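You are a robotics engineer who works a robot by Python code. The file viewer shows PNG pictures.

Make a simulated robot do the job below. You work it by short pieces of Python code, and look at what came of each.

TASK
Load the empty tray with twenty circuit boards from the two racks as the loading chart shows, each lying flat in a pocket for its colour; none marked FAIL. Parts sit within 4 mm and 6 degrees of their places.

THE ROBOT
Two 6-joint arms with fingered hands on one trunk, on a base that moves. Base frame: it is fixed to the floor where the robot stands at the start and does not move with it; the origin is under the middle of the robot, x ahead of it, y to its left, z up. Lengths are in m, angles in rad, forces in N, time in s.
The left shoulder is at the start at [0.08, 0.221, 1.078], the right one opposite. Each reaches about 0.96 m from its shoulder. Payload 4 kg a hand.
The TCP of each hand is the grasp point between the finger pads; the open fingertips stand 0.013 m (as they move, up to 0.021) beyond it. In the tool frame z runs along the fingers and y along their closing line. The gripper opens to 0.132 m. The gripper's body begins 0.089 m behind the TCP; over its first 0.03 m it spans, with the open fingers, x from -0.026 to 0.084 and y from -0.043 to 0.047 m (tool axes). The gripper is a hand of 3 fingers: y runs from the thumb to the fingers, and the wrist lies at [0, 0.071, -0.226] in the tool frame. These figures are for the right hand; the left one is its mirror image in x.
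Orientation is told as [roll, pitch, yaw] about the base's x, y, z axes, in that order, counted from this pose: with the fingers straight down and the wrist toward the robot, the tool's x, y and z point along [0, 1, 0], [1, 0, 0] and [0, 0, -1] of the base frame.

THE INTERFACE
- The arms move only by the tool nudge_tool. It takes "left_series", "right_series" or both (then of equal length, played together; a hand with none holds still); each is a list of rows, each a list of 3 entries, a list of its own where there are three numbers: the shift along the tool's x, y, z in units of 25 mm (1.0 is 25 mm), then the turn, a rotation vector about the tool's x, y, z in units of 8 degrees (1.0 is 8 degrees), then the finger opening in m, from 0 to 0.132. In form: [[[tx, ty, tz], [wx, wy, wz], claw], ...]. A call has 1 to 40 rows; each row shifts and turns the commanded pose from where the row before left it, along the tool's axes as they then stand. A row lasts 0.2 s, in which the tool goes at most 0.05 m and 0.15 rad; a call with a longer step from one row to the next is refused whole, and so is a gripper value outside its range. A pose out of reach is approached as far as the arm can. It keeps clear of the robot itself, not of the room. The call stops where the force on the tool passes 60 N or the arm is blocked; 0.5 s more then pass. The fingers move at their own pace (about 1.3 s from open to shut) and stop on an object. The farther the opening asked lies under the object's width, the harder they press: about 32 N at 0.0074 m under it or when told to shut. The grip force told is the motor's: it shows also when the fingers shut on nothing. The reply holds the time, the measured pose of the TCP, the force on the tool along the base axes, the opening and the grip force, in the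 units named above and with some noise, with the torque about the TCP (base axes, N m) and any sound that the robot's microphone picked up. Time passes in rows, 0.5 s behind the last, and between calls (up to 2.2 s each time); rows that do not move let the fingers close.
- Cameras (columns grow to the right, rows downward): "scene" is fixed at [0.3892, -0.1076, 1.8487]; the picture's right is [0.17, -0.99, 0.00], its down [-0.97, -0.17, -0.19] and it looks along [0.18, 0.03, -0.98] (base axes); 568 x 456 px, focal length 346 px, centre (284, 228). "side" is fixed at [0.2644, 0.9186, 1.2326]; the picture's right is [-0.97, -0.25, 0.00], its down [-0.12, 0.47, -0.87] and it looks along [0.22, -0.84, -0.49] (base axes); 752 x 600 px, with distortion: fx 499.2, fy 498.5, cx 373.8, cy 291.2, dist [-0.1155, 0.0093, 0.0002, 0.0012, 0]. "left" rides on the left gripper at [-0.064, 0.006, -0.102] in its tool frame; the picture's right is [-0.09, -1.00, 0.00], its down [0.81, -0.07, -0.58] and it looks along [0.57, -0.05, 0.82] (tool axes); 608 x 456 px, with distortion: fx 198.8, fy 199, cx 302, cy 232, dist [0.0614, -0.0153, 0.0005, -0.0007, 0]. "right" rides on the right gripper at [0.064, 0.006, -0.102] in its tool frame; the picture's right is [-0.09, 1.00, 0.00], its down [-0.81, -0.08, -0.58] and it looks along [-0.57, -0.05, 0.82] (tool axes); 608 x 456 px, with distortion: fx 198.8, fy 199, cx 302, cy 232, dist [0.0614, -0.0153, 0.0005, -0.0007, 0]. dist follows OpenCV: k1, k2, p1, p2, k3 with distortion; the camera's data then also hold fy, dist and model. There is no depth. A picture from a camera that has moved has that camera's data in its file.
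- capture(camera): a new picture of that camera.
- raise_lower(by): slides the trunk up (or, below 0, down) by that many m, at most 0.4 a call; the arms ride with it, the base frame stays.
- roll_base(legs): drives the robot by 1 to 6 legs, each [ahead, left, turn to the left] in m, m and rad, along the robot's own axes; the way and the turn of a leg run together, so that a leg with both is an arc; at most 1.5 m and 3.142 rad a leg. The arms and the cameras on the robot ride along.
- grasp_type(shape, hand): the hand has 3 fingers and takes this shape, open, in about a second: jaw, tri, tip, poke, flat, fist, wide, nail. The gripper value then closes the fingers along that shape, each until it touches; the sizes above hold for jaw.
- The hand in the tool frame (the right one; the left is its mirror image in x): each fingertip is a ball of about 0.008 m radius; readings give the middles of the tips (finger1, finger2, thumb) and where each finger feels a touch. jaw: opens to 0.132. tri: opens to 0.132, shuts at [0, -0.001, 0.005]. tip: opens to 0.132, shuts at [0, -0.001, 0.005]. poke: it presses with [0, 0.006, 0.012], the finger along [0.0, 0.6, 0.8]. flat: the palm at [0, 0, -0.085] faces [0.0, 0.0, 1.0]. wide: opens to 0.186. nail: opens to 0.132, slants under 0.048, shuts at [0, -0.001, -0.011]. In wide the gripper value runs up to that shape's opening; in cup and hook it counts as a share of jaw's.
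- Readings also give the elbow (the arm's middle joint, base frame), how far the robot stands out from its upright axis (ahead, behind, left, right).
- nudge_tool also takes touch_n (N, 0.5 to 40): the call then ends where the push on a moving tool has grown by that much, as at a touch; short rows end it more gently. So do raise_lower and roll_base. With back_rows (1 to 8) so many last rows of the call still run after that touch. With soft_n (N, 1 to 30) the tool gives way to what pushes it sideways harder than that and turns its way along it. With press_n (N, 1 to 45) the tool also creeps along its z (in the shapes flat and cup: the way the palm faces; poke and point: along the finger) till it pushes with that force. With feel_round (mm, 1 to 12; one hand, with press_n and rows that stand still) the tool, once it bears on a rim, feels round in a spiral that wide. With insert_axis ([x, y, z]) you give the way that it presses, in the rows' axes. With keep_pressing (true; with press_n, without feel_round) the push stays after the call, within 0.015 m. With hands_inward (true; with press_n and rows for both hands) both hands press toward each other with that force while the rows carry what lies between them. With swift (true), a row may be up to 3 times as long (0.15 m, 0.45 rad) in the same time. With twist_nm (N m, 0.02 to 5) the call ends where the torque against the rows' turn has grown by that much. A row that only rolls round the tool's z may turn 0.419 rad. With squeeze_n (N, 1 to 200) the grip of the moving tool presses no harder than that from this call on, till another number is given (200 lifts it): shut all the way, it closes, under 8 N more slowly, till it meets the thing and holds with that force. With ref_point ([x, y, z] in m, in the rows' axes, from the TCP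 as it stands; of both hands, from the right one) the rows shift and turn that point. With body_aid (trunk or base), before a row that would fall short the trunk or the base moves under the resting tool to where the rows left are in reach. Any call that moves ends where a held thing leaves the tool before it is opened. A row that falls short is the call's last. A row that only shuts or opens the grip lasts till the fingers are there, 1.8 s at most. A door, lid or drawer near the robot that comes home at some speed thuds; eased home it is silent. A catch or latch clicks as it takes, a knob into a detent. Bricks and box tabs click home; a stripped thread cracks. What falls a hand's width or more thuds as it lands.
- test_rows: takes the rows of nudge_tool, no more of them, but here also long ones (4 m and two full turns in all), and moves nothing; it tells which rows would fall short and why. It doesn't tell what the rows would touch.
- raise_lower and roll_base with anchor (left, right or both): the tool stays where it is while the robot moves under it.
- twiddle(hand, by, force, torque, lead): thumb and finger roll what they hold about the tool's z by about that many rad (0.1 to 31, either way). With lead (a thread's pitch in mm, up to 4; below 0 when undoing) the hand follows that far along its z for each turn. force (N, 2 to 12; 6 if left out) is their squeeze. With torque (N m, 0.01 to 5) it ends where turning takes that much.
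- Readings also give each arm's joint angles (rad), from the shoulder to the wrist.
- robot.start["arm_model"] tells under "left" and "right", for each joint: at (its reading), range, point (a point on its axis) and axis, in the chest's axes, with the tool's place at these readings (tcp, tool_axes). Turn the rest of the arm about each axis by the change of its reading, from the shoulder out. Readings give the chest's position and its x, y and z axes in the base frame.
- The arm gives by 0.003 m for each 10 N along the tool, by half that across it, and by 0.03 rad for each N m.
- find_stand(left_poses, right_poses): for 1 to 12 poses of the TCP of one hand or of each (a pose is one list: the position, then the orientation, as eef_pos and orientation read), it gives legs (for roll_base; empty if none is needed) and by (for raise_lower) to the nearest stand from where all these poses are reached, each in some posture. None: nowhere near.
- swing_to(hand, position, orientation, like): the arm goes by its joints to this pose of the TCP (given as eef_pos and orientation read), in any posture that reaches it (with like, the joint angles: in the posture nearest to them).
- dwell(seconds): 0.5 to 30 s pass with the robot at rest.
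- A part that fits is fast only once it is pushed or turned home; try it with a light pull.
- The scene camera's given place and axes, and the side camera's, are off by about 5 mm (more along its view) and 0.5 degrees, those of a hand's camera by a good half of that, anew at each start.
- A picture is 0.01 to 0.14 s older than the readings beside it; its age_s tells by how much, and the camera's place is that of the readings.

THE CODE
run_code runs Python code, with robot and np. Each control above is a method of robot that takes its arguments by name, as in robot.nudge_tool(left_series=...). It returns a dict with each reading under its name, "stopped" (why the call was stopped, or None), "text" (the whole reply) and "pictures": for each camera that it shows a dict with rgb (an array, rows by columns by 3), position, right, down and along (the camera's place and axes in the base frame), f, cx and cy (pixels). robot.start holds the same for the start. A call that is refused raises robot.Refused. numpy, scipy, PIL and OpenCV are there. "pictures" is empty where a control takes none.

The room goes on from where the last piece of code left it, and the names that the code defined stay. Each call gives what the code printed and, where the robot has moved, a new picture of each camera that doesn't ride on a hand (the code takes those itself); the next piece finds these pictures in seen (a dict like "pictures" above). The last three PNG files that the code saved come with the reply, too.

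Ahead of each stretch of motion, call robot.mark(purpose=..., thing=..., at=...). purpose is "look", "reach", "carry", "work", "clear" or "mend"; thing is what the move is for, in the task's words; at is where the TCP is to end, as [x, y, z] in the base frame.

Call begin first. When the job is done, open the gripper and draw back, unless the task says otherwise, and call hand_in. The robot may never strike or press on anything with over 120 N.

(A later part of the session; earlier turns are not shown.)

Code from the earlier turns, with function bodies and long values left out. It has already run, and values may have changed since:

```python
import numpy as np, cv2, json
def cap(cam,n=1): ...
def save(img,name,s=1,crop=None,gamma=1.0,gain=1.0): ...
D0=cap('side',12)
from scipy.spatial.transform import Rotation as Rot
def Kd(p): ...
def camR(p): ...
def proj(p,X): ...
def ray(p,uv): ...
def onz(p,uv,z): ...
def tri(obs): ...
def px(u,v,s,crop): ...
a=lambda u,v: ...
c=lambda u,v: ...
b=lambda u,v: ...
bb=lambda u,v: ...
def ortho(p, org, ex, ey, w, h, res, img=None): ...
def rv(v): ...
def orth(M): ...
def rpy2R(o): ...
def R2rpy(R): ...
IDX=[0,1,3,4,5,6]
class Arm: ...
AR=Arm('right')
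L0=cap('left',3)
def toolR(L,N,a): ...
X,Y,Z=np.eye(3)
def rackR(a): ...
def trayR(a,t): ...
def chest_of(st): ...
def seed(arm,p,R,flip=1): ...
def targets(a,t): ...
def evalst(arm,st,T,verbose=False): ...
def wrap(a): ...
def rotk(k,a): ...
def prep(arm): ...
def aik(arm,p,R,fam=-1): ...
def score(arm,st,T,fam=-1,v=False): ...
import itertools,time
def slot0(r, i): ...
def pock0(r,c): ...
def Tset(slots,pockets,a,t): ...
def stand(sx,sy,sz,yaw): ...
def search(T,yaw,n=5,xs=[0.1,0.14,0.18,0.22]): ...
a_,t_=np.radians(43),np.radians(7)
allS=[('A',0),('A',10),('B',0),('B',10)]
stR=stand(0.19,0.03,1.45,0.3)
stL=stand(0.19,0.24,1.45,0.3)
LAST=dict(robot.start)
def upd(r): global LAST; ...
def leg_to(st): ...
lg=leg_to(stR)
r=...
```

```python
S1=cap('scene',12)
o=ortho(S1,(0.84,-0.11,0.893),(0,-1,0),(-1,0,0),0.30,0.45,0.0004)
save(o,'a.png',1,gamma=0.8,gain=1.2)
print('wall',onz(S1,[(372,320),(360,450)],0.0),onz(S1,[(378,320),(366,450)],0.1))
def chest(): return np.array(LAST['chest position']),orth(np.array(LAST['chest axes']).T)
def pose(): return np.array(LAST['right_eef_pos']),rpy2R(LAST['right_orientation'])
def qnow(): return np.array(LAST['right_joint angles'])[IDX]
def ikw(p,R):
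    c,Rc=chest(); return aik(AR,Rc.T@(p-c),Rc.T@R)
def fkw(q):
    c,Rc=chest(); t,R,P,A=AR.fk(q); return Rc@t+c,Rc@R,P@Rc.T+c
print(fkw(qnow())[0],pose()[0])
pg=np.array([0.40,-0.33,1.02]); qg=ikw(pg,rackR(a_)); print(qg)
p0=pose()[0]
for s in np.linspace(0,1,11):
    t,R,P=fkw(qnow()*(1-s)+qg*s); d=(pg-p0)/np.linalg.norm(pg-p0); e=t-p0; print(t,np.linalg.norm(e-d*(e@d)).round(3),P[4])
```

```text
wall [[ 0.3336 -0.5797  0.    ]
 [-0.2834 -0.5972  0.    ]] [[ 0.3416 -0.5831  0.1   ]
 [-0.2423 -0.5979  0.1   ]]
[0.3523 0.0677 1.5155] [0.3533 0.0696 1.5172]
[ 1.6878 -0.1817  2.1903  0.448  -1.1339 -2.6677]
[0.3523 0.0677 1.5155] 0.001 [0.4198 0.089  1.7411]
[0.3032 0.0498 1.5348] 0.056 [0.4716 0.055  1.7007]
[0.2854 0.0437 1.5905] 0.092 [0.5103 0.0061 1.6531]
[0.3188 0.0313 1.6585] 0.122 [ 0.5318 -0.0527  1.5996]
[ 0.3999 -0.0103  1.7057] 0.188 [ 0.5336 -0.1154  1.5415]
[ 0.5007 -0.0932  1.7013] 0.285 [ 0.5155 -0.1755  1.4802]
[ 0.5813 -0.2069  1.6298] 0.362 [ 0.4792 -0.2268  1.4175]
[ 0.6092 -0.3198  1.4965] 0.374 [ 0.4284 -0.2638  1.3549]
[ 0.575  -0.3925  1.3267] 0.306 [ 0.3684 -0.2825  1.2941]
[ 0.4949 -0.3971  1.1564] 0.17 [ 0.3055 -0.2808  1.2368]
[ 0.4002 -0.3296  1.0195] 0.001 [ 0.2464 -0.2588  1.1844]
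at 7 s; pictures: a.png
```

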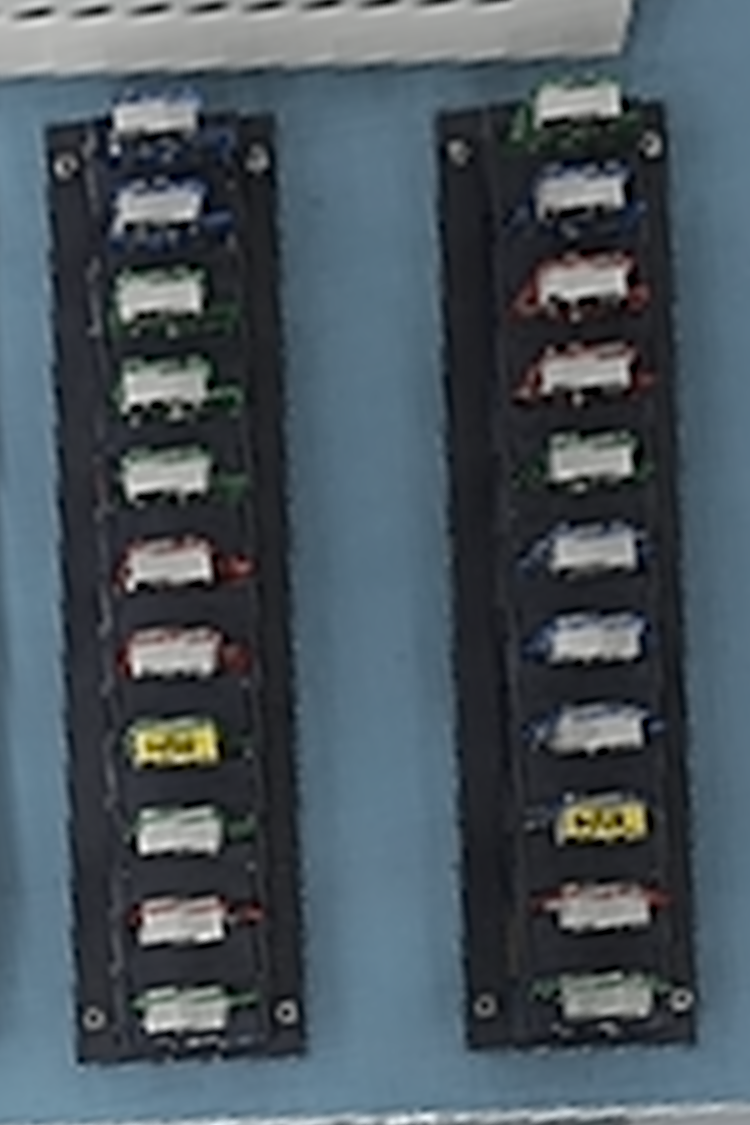

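```python
print(robot.mark(purpose='reach',thing='green circuit board at the near end of the right rack',at=[0.438,-0.353,0.889]))
a_=np.radians(43)
Rg=rv(Z*0.03)@rackR(a_)
pg=np.array([0.43,-0.345,1.0]); qg=ikw(pg,Rg); print(qg)
like=[float(v) for v in np.insert(qg,2,0)]
try:
    r=upd(robot.swing_to(hand='right',position=pg.tolist(),orientation=R2rpy(Rg).tolist(),like=like)); print(r['text'])
    r=upd(robot.grasp_type(shape='tip',hand='right')); print(r['text'])
    H1=cap('right',6); save(H1['rgb'][::-1,::-1],'a.png',2)
except robot.Refused as e: print('refused',e)
```

```text
{'pictures': {}}
[ 1.6136 -0.1297  2.0807  0.4241 -1.0646 -2.6538]
time: 14.3
left_eef_pos: [0.1868, 0.711, 0.9197]
left_orientation: [0.374, -0.338, 0.241]
left_contact_force: [0.0, 0.4, 0.2]
left_ft_torque: [-0.01, -0.01, 0.0]
left_finger_gap: 0.1319
left_gripper_force: 0.0
left_shape: jaw
left_fingertips: [[-0.0118, 0.0742, 0.0044], [0.0125, 0.0735, 0.0048], [-0.0001, -0.0749, 0.0044]]
left_joint angles: [0.578, -0.398, 0.0, 2.232, -0.496, -1.932, -0.607]
left_elbow: [-0.0131, 0.3666, 1.0911]
right_eef_pos: [0.4312, -0.345, 1.0]
right_orientation: [-0.749, -0.001, 1.603]
right_contact_force: [0.0, 0.2, -0.3]
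right_ft_torque: [-0.02, 0.03, 0.0]
right_finger_gap: 0.1316
right_gripper_force: 0.0
right_shape: jaw
right_fingertips: [[0.0124, 0.0743, 0.0043], [-0.0117, 0.0738, 0.0045], [-0.0001, -0.0747, 0.0042]]
right_joint angles: [1.611, -0.126, 0.0, 2.077, 0.422, -1.065, -2.653]
right_elbow: [0.1868, 0.0378, 1.075]
trunk travel left (down, up): [-0.703, 0.137]
robot x, y, heading: [0.0498, 0.2173, 0.304]
stands out: [0.365, 0.29, 0.447, 0.74]
chest position: [0.0477, 0.2169, 1.4506]
chest axes: [[0.9536, 0.301, -0.0005], [-0.301, 0.9536, 0.0004], [0.0006, -0.0003, 1.0]]
time: 15.2
left_eef_pos: [0.1868, 0.7109, 0.9197]
left_orientation: [0.374, -0.338, 0.241]
left_contact_force: [0.0, 0.7, 0.1]
left_ft_torque: [-0.01, -0.03, 0.02]
left_finger_gap: 0.1319
left_gripper_force: 0.0
left_shape: jaw
left_fingertips: [[-0.0118, 0.0742, 0.0044], [0.0125, 0.0735, 0.0048], [-0.0001, -0.0749, 0.0044]]
left_joint angles: [0.578, -0.398, 0.0, 2.232, -0.496, -1.932, -0.607]
left_elbow: [-0.0131, 0.3666, 1.0911]
right_eef_pos: [0.431, -0.3451, 1.0]
right_orientation: [-0.751, -0.001, 1.603]
right_contact_force: [-0.2, 0.2, 0.4]
right_ft_torque: [0.0, -0.01, -0.05]
right_finger_gap: 0.1316
right_gripper_force: 0.1
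right_shape: tip
right_fingertips: [[0.0124, 0.0743, 0.0043], [-0.0117, 0.0738, 0.0045], [-0.0001, -0.0747, 0.0042]]
right_joint angles: [1.611, -0.126, 0.0, 2.077, 0.424, -1.066, -2.655]
right_elbow: [0.1868, 0.0378, 1.075]
trunk travel left (down, up): [-0.703, 0.137]
robot x, y, heading: [0.0498, 0.2173, 0.304]
stands out: [0.365, 0.29, 0.447, 0.74]
chest position: [0.0477, 0.2169, 1.4505]
chest axes: [[0.9536, 0.301, -0.0005], [-0.301, 0.9536, 0.0005], [0.0006, -0.0003, 1.0]]
at 15 s; pictures: scene, side, a.png
```

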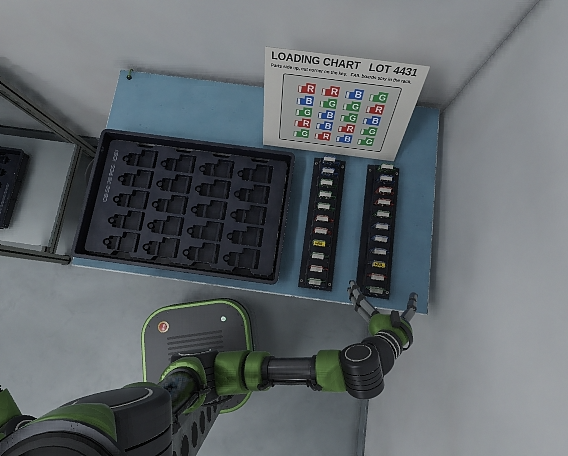

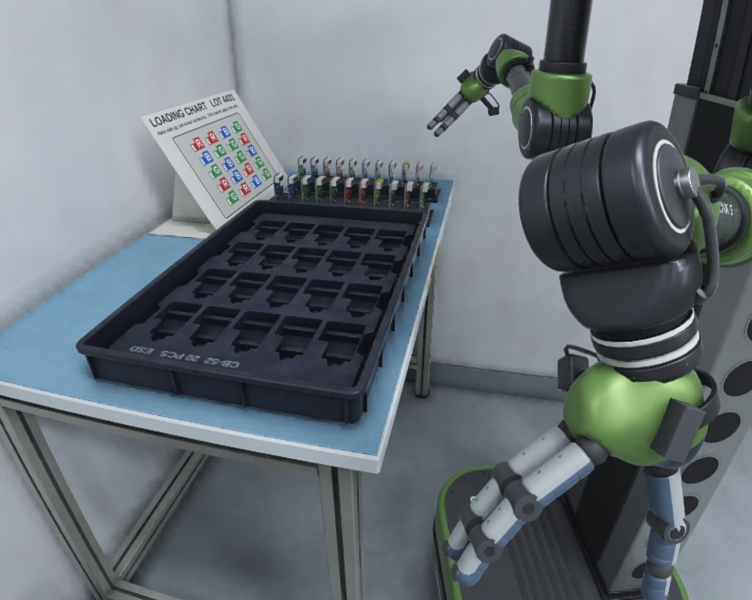

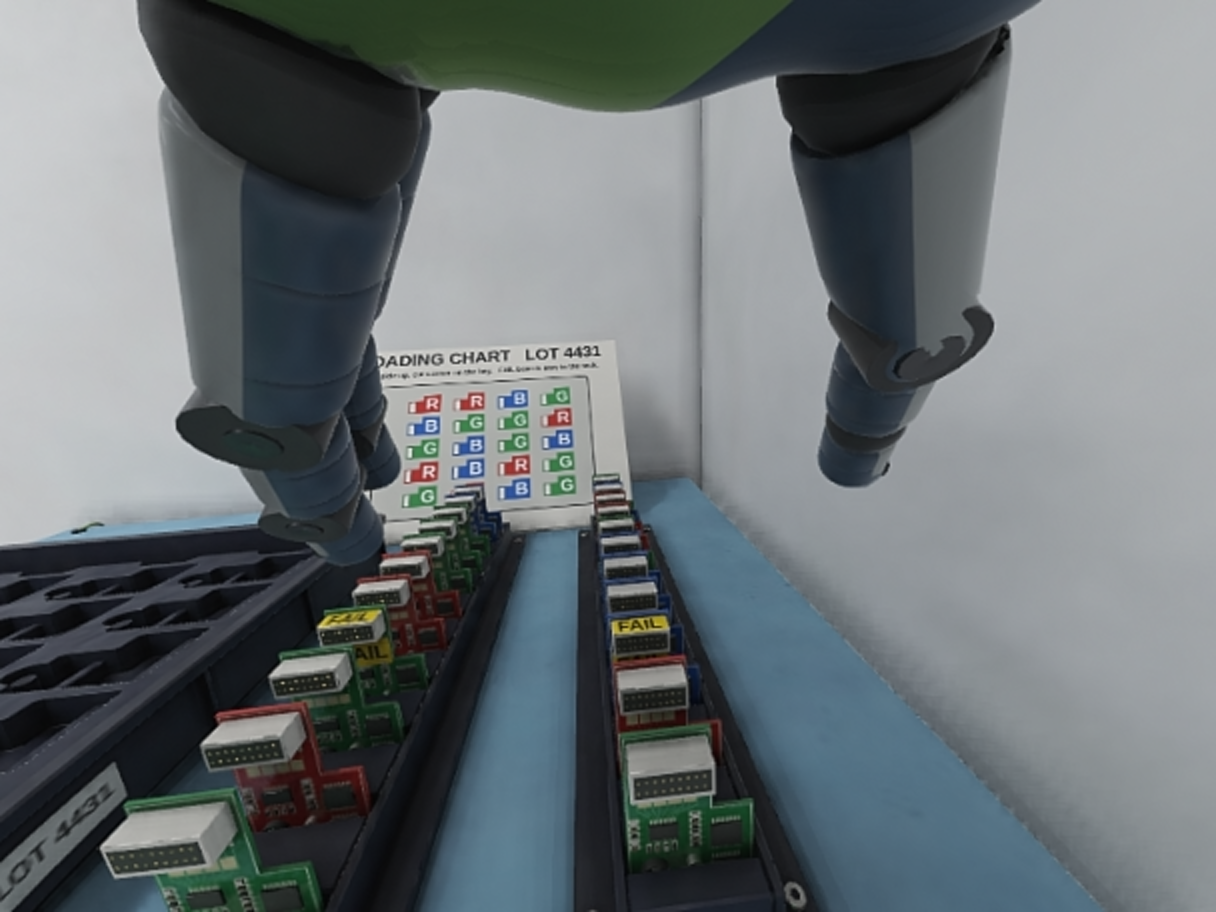

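```python
def flip(p):
    q=dict(p); h,w=p['rgb'].shape[:2]
    q['rgb']=p['rgb'][::-1,::-1].copy(); q['right']=-np.array(p['right']); q['down']=-np.array(p['down'])
    q['cx']=w-1-p['cx']; q['cy']=h-1-p['cy']; d=np.array(p['dist']).copy(); d[2:4]*=-1; q['dist']=d; return q
F1=flip(H1); F1['pose']=pose()
save(F1['rgb'],'a.png',8,(290,290,410,456),gamma=0.8)
save(F1['rgb'],'b.png',7,(40,290,230,456),gamma=0.8)
S2=cap('scene',8); D2=cap('side',8)
save(D2['rgb'],'c.png',8,(410,20,550,160))
print({k:v for k,v in H1.items() if k!='rgb'}); p,R=pose(); print(R.T@(H1['position']-p),R.T@camR(H1))
```

```text
{'position': array([ 0.3121, -0.3416,  1.0309]), 'right': array([0.0357, 0.9972, 0.0644]), 'down': array([ 0.2069, -0.0704,  0.9758]), 'along': array([ 0.9777, -0.0216, -0.2089]), 'f': 198.8, 'cx': 302.0, 'cy': 232.0, 'fy': 199.0, 'dist': array([ 0.0614, -0.0153,  0.0005, -0.0007,  0.    ]), 'model': 'radial', 'age_s': 0.051}
[ 0.0657  0.0074 -0.1036] [[-0.0928 -0.8154 -0.5713]
 [ 0.9957 -0.0761 -0.0532]
 [-0.     -0.5738  0.819 ]]
at 15 s; pictures: a.png, b.png, c.png
```

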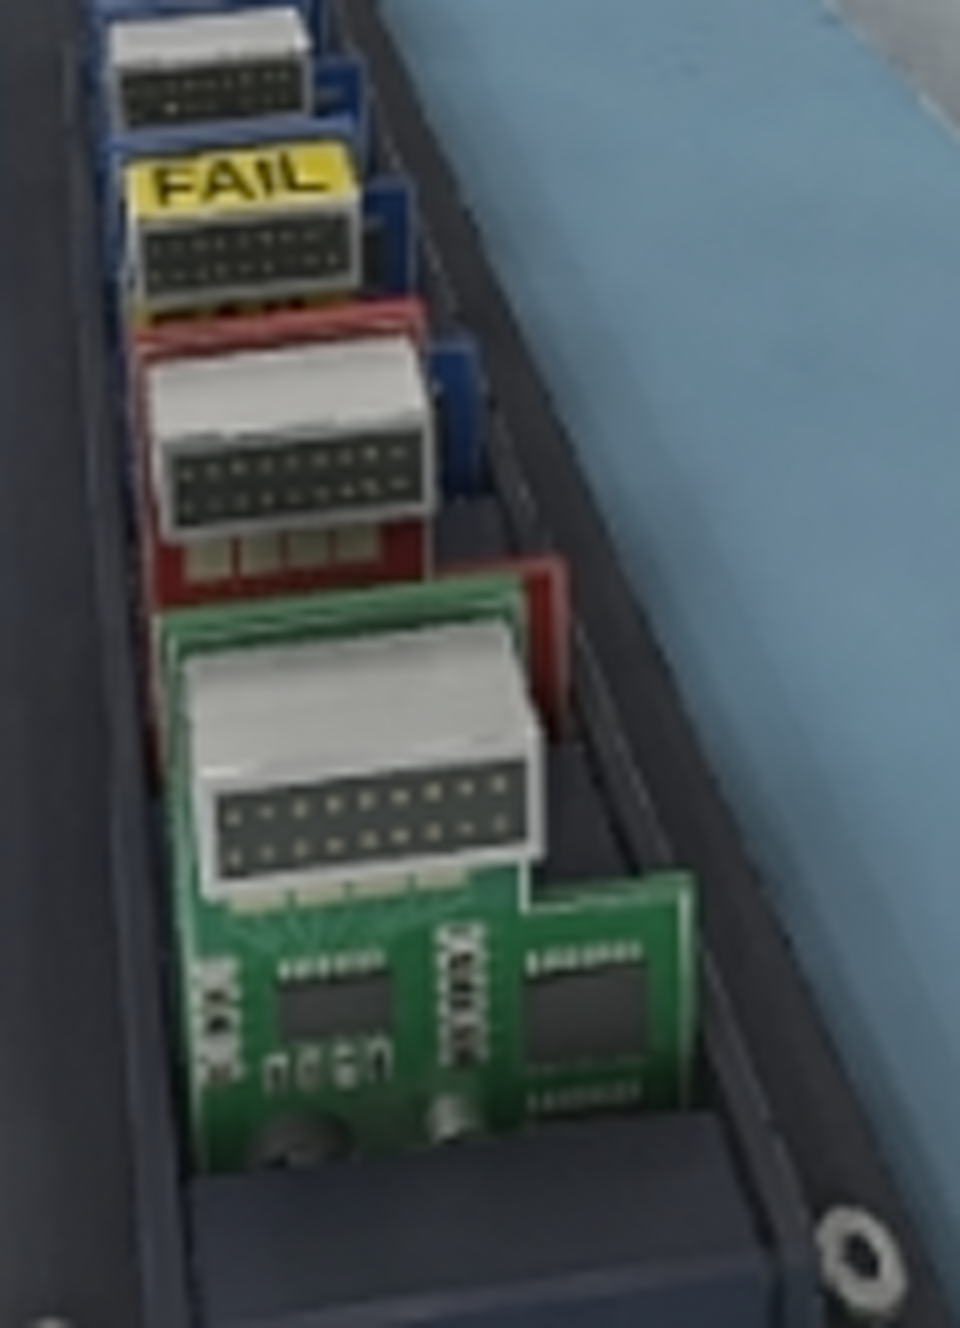

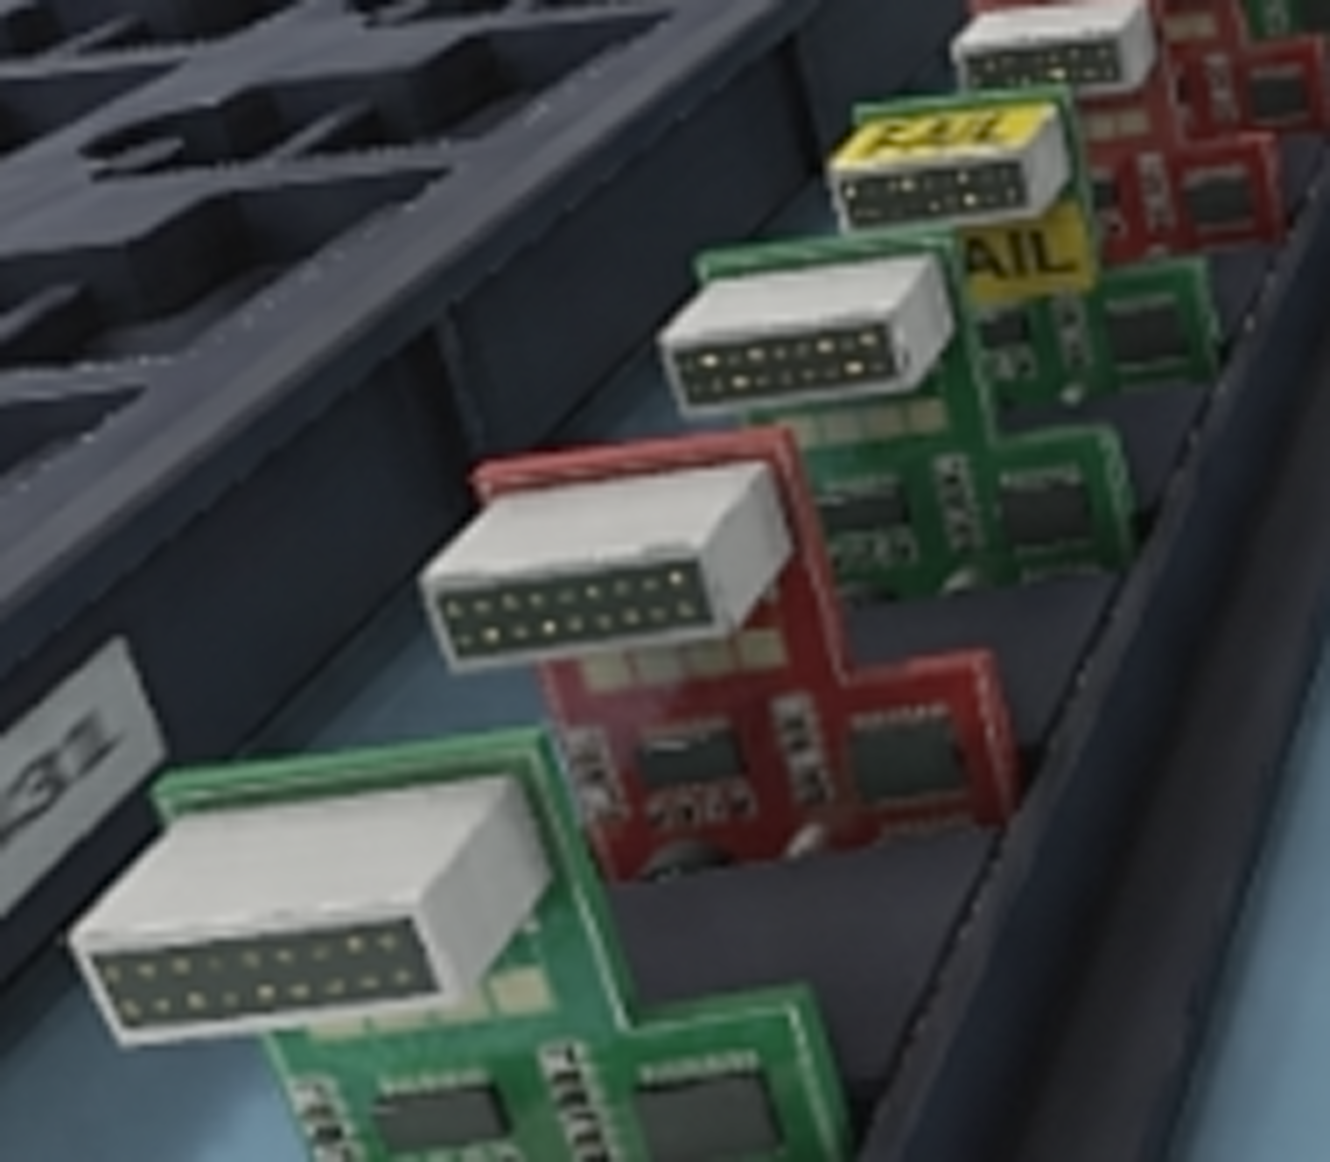

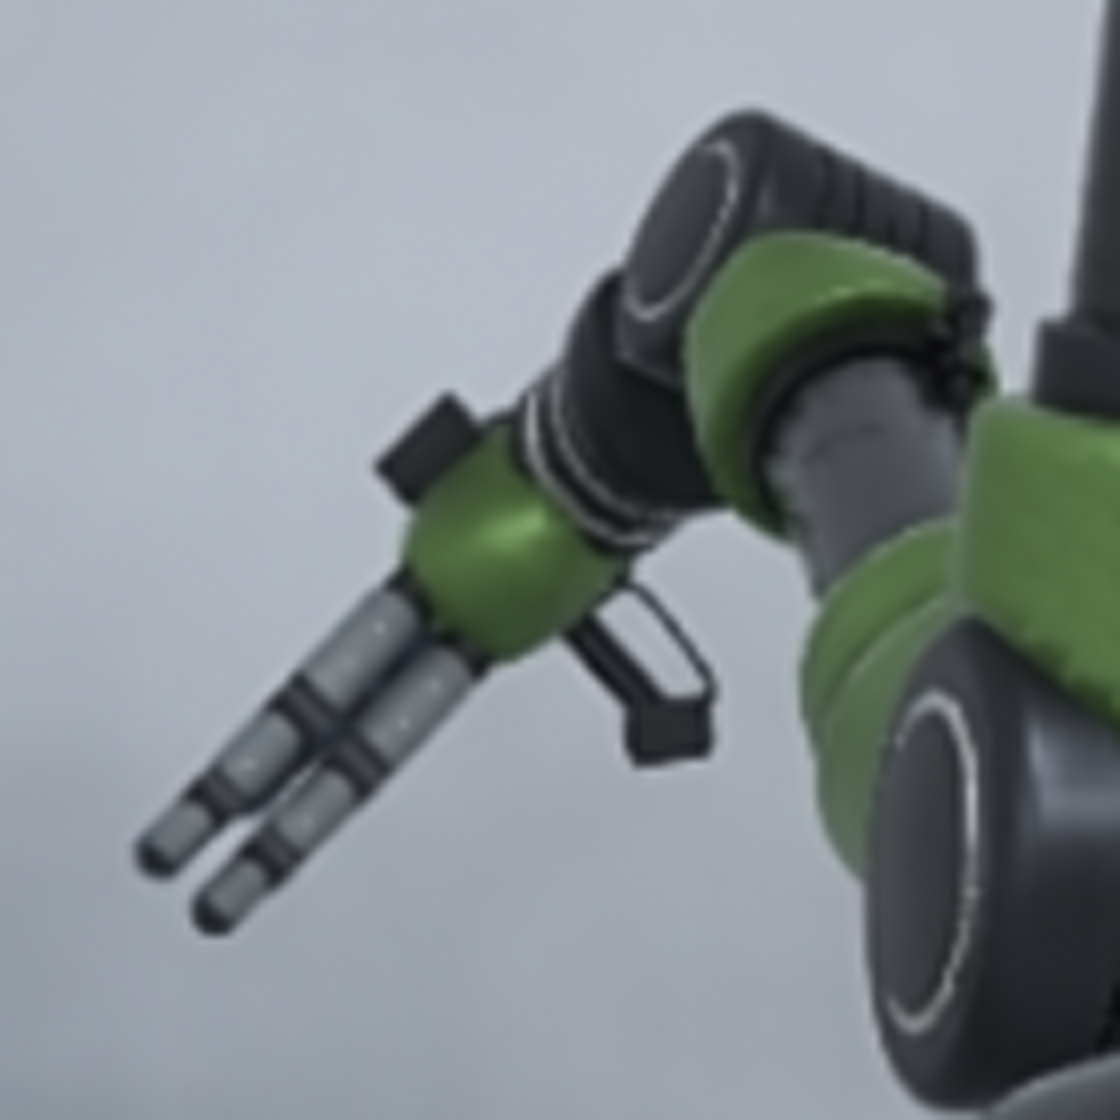

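```python
for i in range(4):
    r=robot.capture(camera='right'); print(r['pictures']['right']['position'],r['pictures']['right']['along'],r['taken'],r['text'])
A=lambda u,v:px(u,v,8,(290,290)); B=lambda u,v:px(u,v,7,(40,290))
ptsB10={'ftl':A(193,778),'ftr':A(541,736),'fbl':A(205,899),'fbr':A(543,857),'btl':A(185,659),'btr':A(503,620),'pl':A(157,613),'pr':A(520,573),'nin':A(527,908),'nout':A(695,873)}
ptsA10={'ftl':B(66,935),'ftr':B(415,893),'fbl':B(122,1048),'fbr':B(452,1003),'btl':B(178,818),'btr':B(518,775),'bbr':B(556,868),'pl':B(152,778),'pr':B(543,728),'nin':B(632,1025),'nout':B(808,985)}
for nm,P in (('B10',ptsB10),('A10',ptsA10)):
    for k in ('ftl','ftr','btl','btr'): print(nm,k,onz(F1,P[k],0.895))
o=lambda u,v:np.array([0.84-v*0.0004,-0.11-u*0.0004,0.893])
for nm,P,c in (('B10',ptsB10,o(607,997)),('A10',ptsA10,o(186,1012))):
    m=(P['ftl']+P['ftr']+P['btl']+P['btr'])/4
    print(c,tri([(F1,m),(S1,proj(S1,c)[0])]))
print('screws',tri([(F1,A(857,1255)),(S1,proj(S1,o(681,1000))[0])]))
```

```text
[ 0.3121 -0.3416  1.0309] [ 0.9777 -0.0216 -0.2089]  taken
[ 0.3121 -0.3416  1.0309] [ 0.9777 -0.0216 -0.2089]  taken
[ 0.3121 -0.3416  1.0309] [ 0.9777 -0.0216 -0.2089]  taken
[ 0.3121 -0.3416  1.0309] [ 0.9777 -0.0216 -0.2089]  taken
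B10 ftl [[ 0.4234 -0.3426  0.895 ]]
B10 ftr [[ 0.4245 -0.3722  0.895 ]]
B10 btl [[ 0.4338 -0.3427  0.895 ]]
B10 btr [[ 0.435  -0.3719  0.895 ]]
A10 ftl [[ 0.4177 -0.1798  0.895 ]]
A10 ftr [[ 0.4189 -0.2089  0.895 ]]
A10 btl [[ 0.4277 -0.1792  0.895 ]]
A10 btr [[ 0.4287 -0.2093  0.895 ]]
[ 0.4412 -0.3528  0.893 ] (array([ 0.4422, -0.3578,  0.879 ]), [array([-1.5765,  0.7997]), array([ 0.5062, -0.003 ])])
[ 0.4352 -0.1844  0.893 ] (array([ 0.4338, -0.1839,  0.8845]), [array([ 4.3588, -3.2413]), array([-0.539 ,  0.5868])])
screws (array([ 0.4448, -0.4093,  0.8022]), [array([-0.817 ,  0.2224]), array([0.2502, 0.0449])])
at 15 s; pictures: none, as the robot has not moved
```

```python
from scipy.spatial.transform import Slerp
def lg3(R): return Rot.from_matrix(R).as_rotvec()
def mkrows(way,start=None):
    p,R=start if start is not None else pose(); rows=[]
    for p2,R2,g in way:
        rows.append([(R.T@(p2-p)/0.025).tolist(),(lg3(R.T@R2)/np.radians(8)).tolist(),float(g)]); p,R=p2,R2
    return rows
def line(p0,R0_,p1,R1,g,n,ease=True):
    w=lg3(R0_.T@R1); out=[]
    for i in range(1,n+1):
        s=i/n
        if ease: s=0.5*s+0.5*(3*s*s-2*s**3)
        out.append((p0+(p1-p0)*s,R0_@rv(w*s),g))
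    return out
def brief(r):
    print('t',r['time'],'stop',r['stopped'],'pos',r['right_eef_pos'],'ori',r['right_orientation'],'F',r['right_contact_force'],'gap',r['right_finger_gap'],'grip',r['right_gripper_force'])
    print('  tips',r['right_fingertips'],'q',r['right_joint angles'])
    known=('time','left_','right_eef','right_ori','right_contact','right_ft','right_finger_gap','right_gripper','right_shape','right_fingertips','right_joint','right_elbow','trunk travel','robot x','stands out','chest')
    for l in r['text'].split('\n'):
        if not l.startswith(known): print('  !',l)
VIEWS={}
def look(name,n=4):
    F=flip(cap('right',n)); F['pose']=pose(); F['tips']=np.array(LAST['right_fingertips']); F['q']=qnow(); F['chest']=chest(); VIEWS[name]=F; return F
F1['tips']=np.array(LAST['right_fingertips']);F1['q']=qnow();F1['chest']=chest();VIEWS['v1']=F1
def go(way,start=None,**kw):
    r=upd(robot.nudge_tool(right_series=mkrows(way,start),**kw)); brief(r)
    p,R=pose(); print('  err mm',((p-way[-1][0])*1000).round(1),'rot',lg3(R@way[-1][1].T).round(4)); return r
p,R=pose()
r=go(line(p,R,np.array([0.43,-0.355,0.935]),Rg,0.056,5))
print(r['pictures'].keys())
F2=look('v2',6); save(F2['rgb'],'a.png',2)
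p,R=pose(); print(R.T@(F2['position']-p))
```

```text
t 16.8 stop None pos [0.4285, -0.3567, 0.9346] ori [-0.748, 0.0, 1.598] F [1.0, 0.2, -0.1] gap 0.0463 grip 0.1
  tips [[0.0124, 0.0302, 0.0032], [-0.0125, 0.0302, 0.0039], [0.0006, -0.0277, 0.002]] q [1.623, -0.131, 0.0, 1.89, 0.485, -0.895, -2.761]
  ! right joints allow a turn about the tool's z of: [1.745, 0.0]
  err mm [-1.5 -1.7 -0.4] rot [-0.0001  0.0025 -0.0028]
dict_keys([])
[ 0.0658  0.0084 -0.1029]
at 17 s; pictures: scene, side, a.png
```

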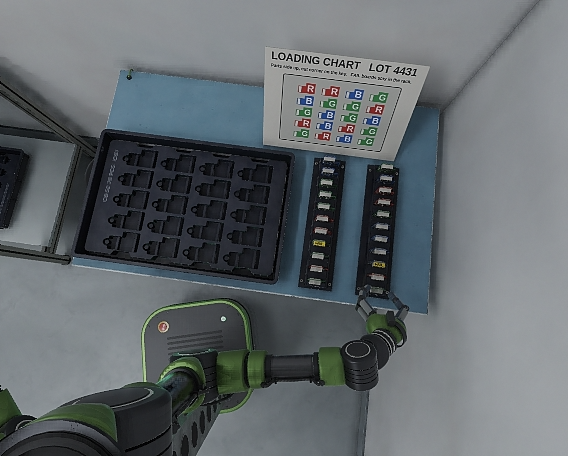

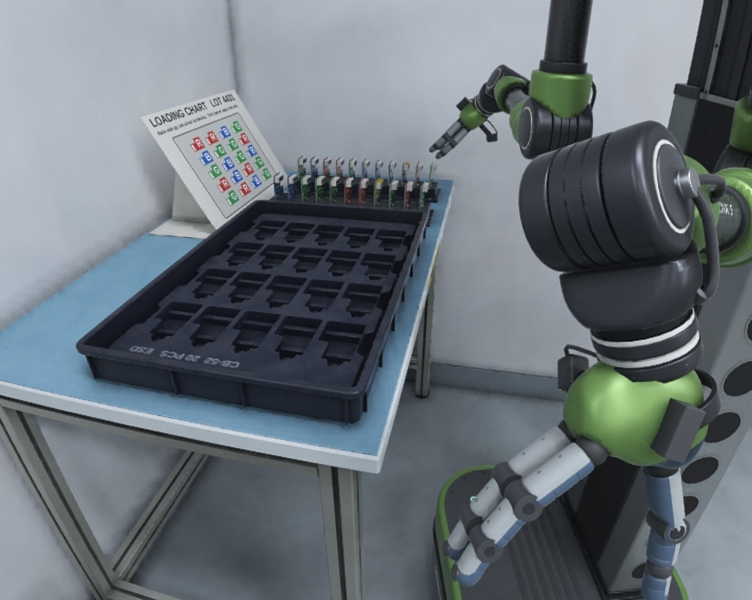

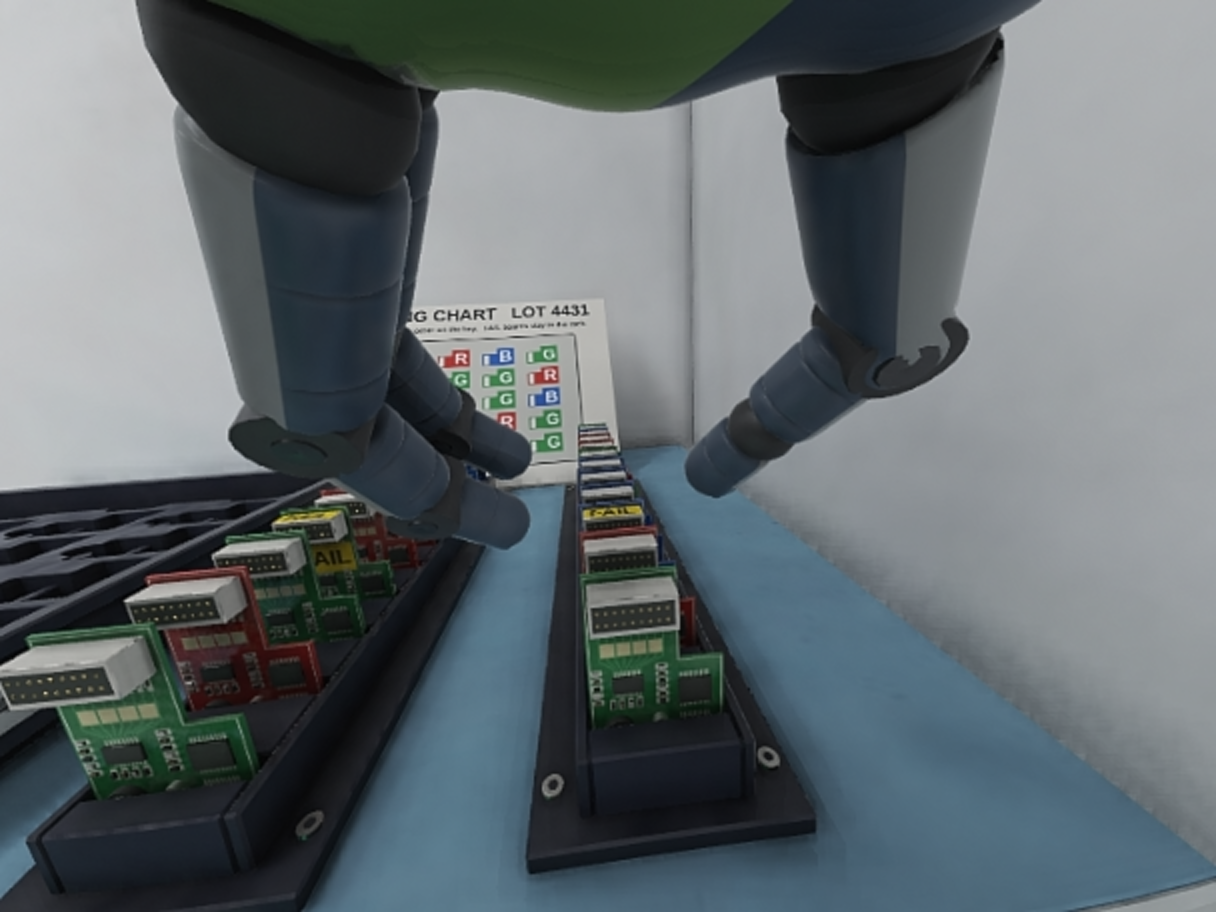

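```python
save(F2['rgb'],'a.png',5,(100,130,500,300),gamma=0.8)
save(F2['rgb'],'b.png',8,(255,255,415,445),gamma=0.8)
save(F2['rgb'],'c.png',7,(0,260,180,456),gamma=0.8)
def tipsw(F): p,R=F['pose']; return F['tips']@R.T+p
print(proj(F2,tipsw(F2)),proj(F1,tipsw(F1)))
```

```text
[[258.9052 256.4074]
 [260.5155 222.3233]
 [352.3129 230.1975]] [[178.805  264.4984]
 [190.2539 229.1696]
 [422.7097 226.0039]]
at 17 s; pictures: a.png, b.png, c.png
```

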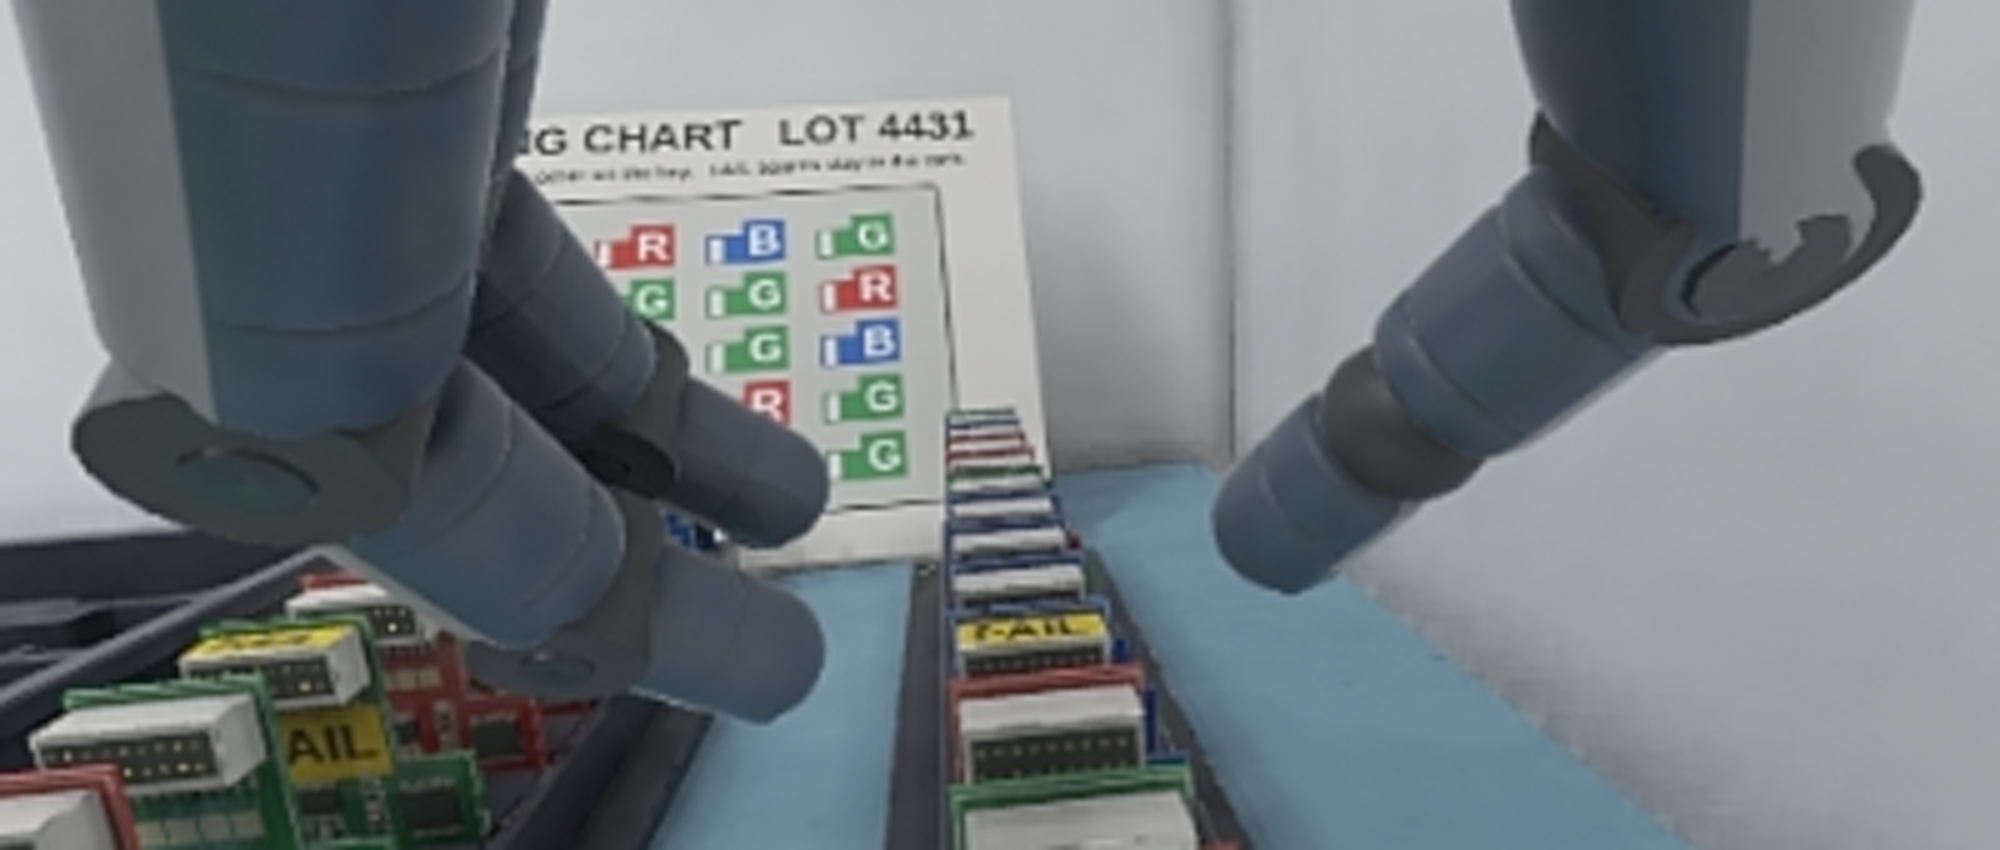

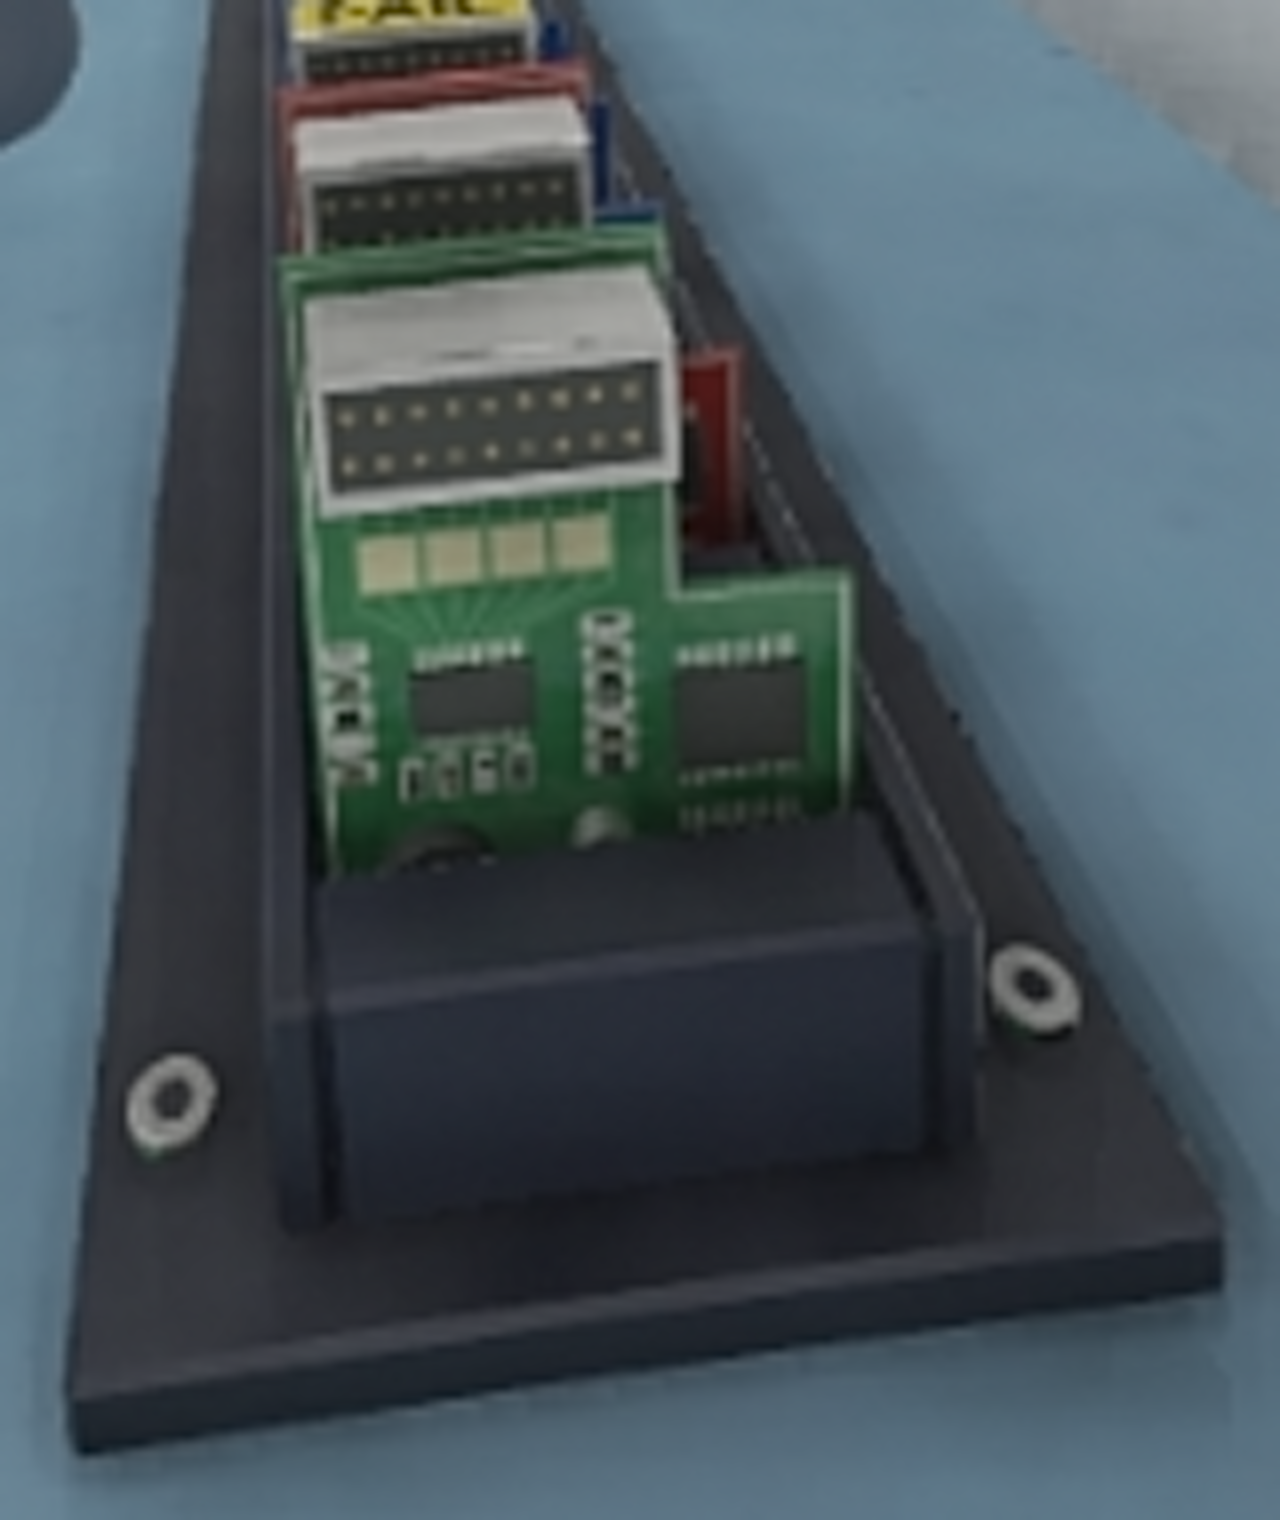

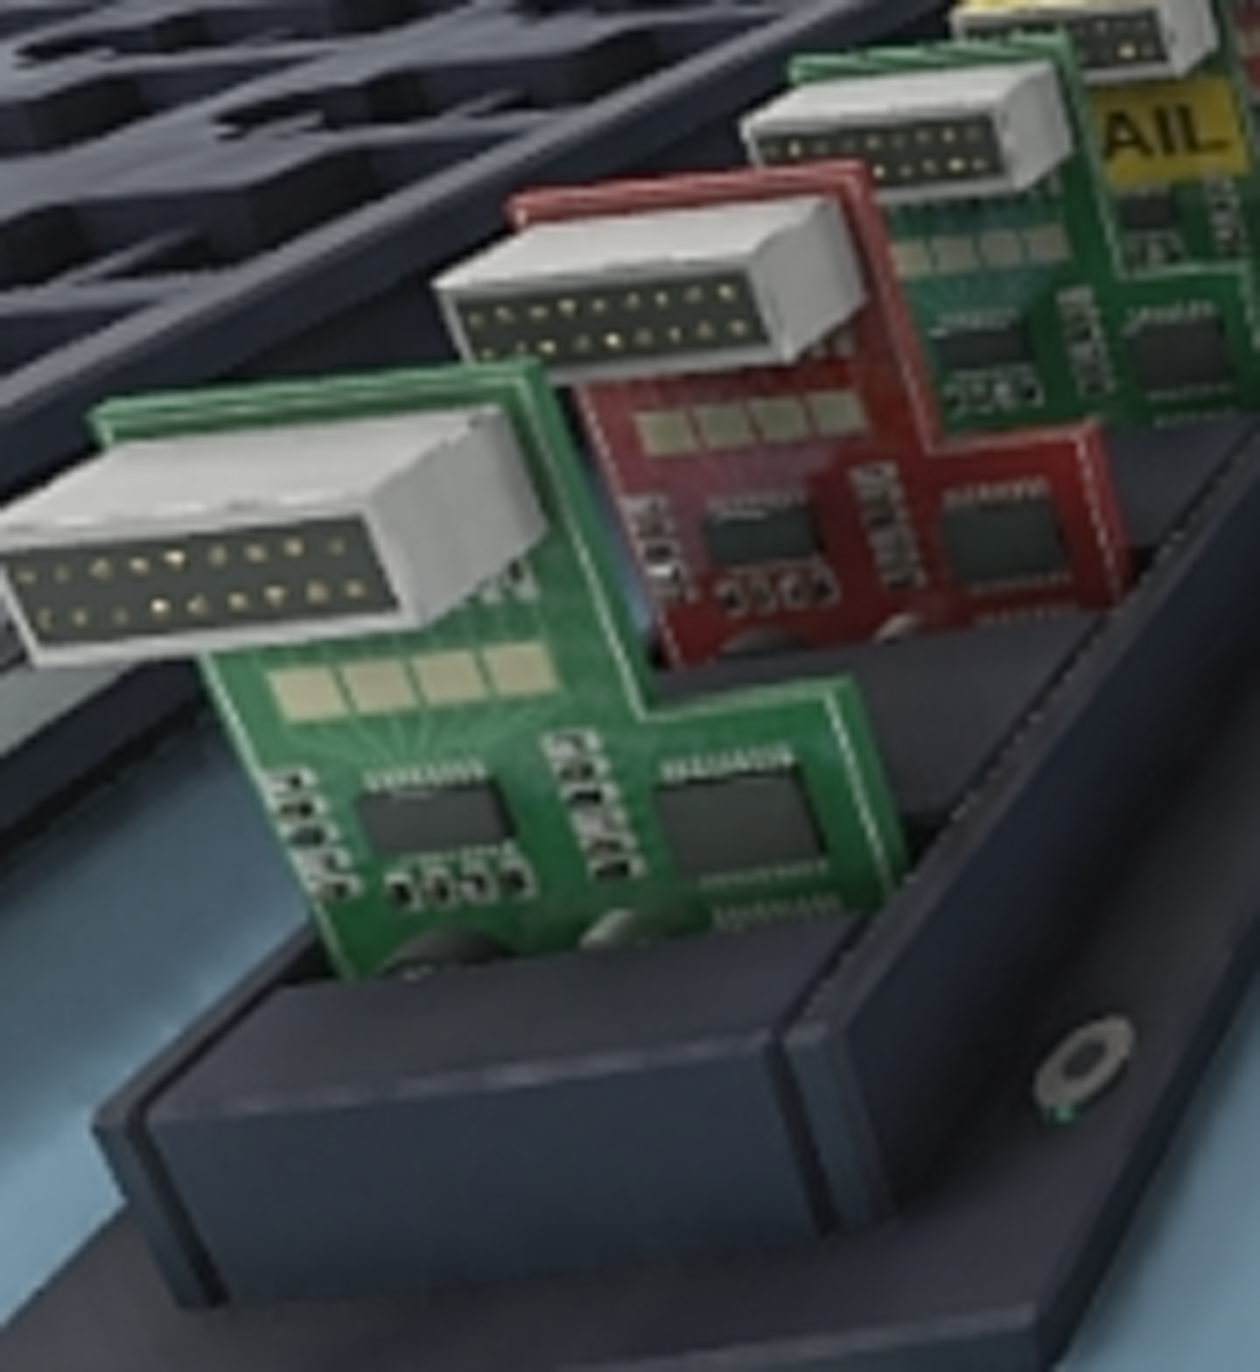

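```python
A2=lambda u,v:px(u,v,8,(255,255)); B2=lambda u,v:px(u,v,7,(0,260)); C2=lambda u,v:px(u,v,5,(100,130))
p2B10={'ftl':A2(311,381),'ftr':A2(676,345),'fbl':A2(319,516),'fbr':A2(681,478),'btl':A2(304,301),'btr':A2(643,267),'pl':A2(279,259),'pr':A2(662,221),'nin':A2(677,598),'nout':A2(853,571)}
p2A10={'ftr':B2(372,494),'fbl':B2(34,667),'fbr':B2(412,636),'btl':B2(112,445),'btr':B2(500,406),'bbr':B2(548,528),'pl':B2(88,405),'pr':B2(535,358),'nin':B2(648,716),'nout':B2(850,676)}
for nm,P,Q in (('B10',ptsB10,p2B10),('A10',ptsA10,p2A10)):
    for k in Q:
        Xp,e=tri([(F1,P[k]),(F2,Q[k])]); print(nm,k,Xp,e[0].round(1),e[1].round(1))
print('screw',tri([(F1,A(857,1255)),(F2,A2(1035,987))]))
def toolcam(F):
    p,R=F['pose']; q=dict(F); q['position']=R.T@(F['position']-p)
    for k in('right','down','along'): q[k]=R.T@F[k]
    return q
def onplane(p,uv,o,n):
    v=ray(p,uv);c=np.array(p['position']); return c+v*(((np.array(o)-c)@n)/(v@n))[:,None]
TC=toolcam(F2)
for nm,uv,x in [('f1 PIP hub',C2(250,482),0.0124+0.012),('f1 DIP hub',C2(556,668),0.0124+0.010),('f1 tip',C2(752,645),0.0124),('f2 DIP hub',C2(603,462),-0.0124+0.01),('f2 tip',C2(770,487),-0.0124),('th PIP hub',C2(1775,265),0.012),('th DIP',C2(1398,420),0),('th tip',C2(1283,522),0),('f1 PIP outer',C2(72,440),0.0244),('f1 PIP inner',C2(415,510),0.0244)]:
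    print(nm,onplane(TC,uv,[x,0,0],X))
```

```text
B10 ftl [ 0.4314 -0.3432  0.8855] [ 0.7 -0.3] [-0.8  0.2]
B10 ftr [ 0.4326 -0.3746  0.8853] [ 0.3 -0. ] [-0.4  0.1]
B10 fbl [ 0.4306 -0.3432  0.8735] [ 0.3 -0.1] [-0.4  0.1]
B10 fbr [ 0.4319 -0.3744  0.8731] [ 0.4 -0. ] [-0.5  0.1]
B10 btl [ 0.4406 -0.3429  0.8874] [ 0.2 -0.1] [-0.2  0.1]
B10 btr [ 0.4423 -0.3738  0.887 ] [ 0.2 -0. ] [-0.2  0. ]
B10 pl [ 0.4428 -0.3407  0.8904] [ 0.4 -0.1] [-0.4  0.1]
B10 pr [ 0.4436 -0.376   0.8906] [ 0.2 -0. ] [-0.2  0. ]
B10 nin [ 0.4439 -0.3758  0.8513] [ 0.4 -0. ] [-0.4  0.1]
B10 nout [ 0.4464 -0.3938  0.8507] [0.2 0. ] [-0.2  0. ]
A10 ftr [ 0.4251 -0.2014  0.8872] [ 0.2 -0.2] [-0.3  0.1]
A10 fbl [ 0.4218 -0.1742  0.8761] [-0.1  0.1] [ 0.2 -0.1]
A10 fbr [ 0.4254 -0.2005  0.8732] [-0.3  0.3] [ 0.4 -0.2]
A10 btl [ 0.432  -0.1728  0.8897] [-0.3  0.2] [ 0.3 -0.1]
A10 btr [ 0.4337 -0.2035  0.8891] [-0.1  0.1] [ 0.2 -0.1]
A10 bbr [ 0.4353 -0.2025  0.8753] [-0.4  0.3] [ 0.5 -0.2]
A10 pl [ 0.4339 -0.1693  0.8927] [-0.2  0.1] [ 0.2 -0.1]
A10 pr [ 0.4357 -0.2052  0.8923] [ 0.2 -0.1] [-0.2  0.1]
A10 nin [ 0.4362 -0.2045  0.8531] [-0.1  0.1] [ 0.1 -0.1]
A10 nout [ 0.438  -0.2216  0.8535] [ 0. -0.] [-0.  0.]
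screw (array([ 0.4426, -0.4094,  0.806 ]), [array([0.6539, 0.0942]), array([-0.6788, -0.041 ])])
f1 PIP hub [[ 0.0244  0.0542 -0.0491]]
f1 DIP hub [[ 0.0224  0.0489 -0.0143]]
f1 tip [[0.0124 0.0357 0.005 ]]
f2 DIP hub [[-0.0024  0.0486 -0.0131]]
f2 tip [[-0.0124  0.0356  0.0085]]
th PIP hub [[ 0.012  -0.0563 -0.0457]]
th DIP [[ 0.     -0.0404 -0.0125]]
th tip [[ 0.     -0.0316  0.008 ]]
f1 PIP outer [[ 0.0244  0.0606 -0.0544]]
f1 PIP inner [[ 0.0244  0.0465 -0.0446]]
at 17 s; pictures: none, as the robot has not moved
```

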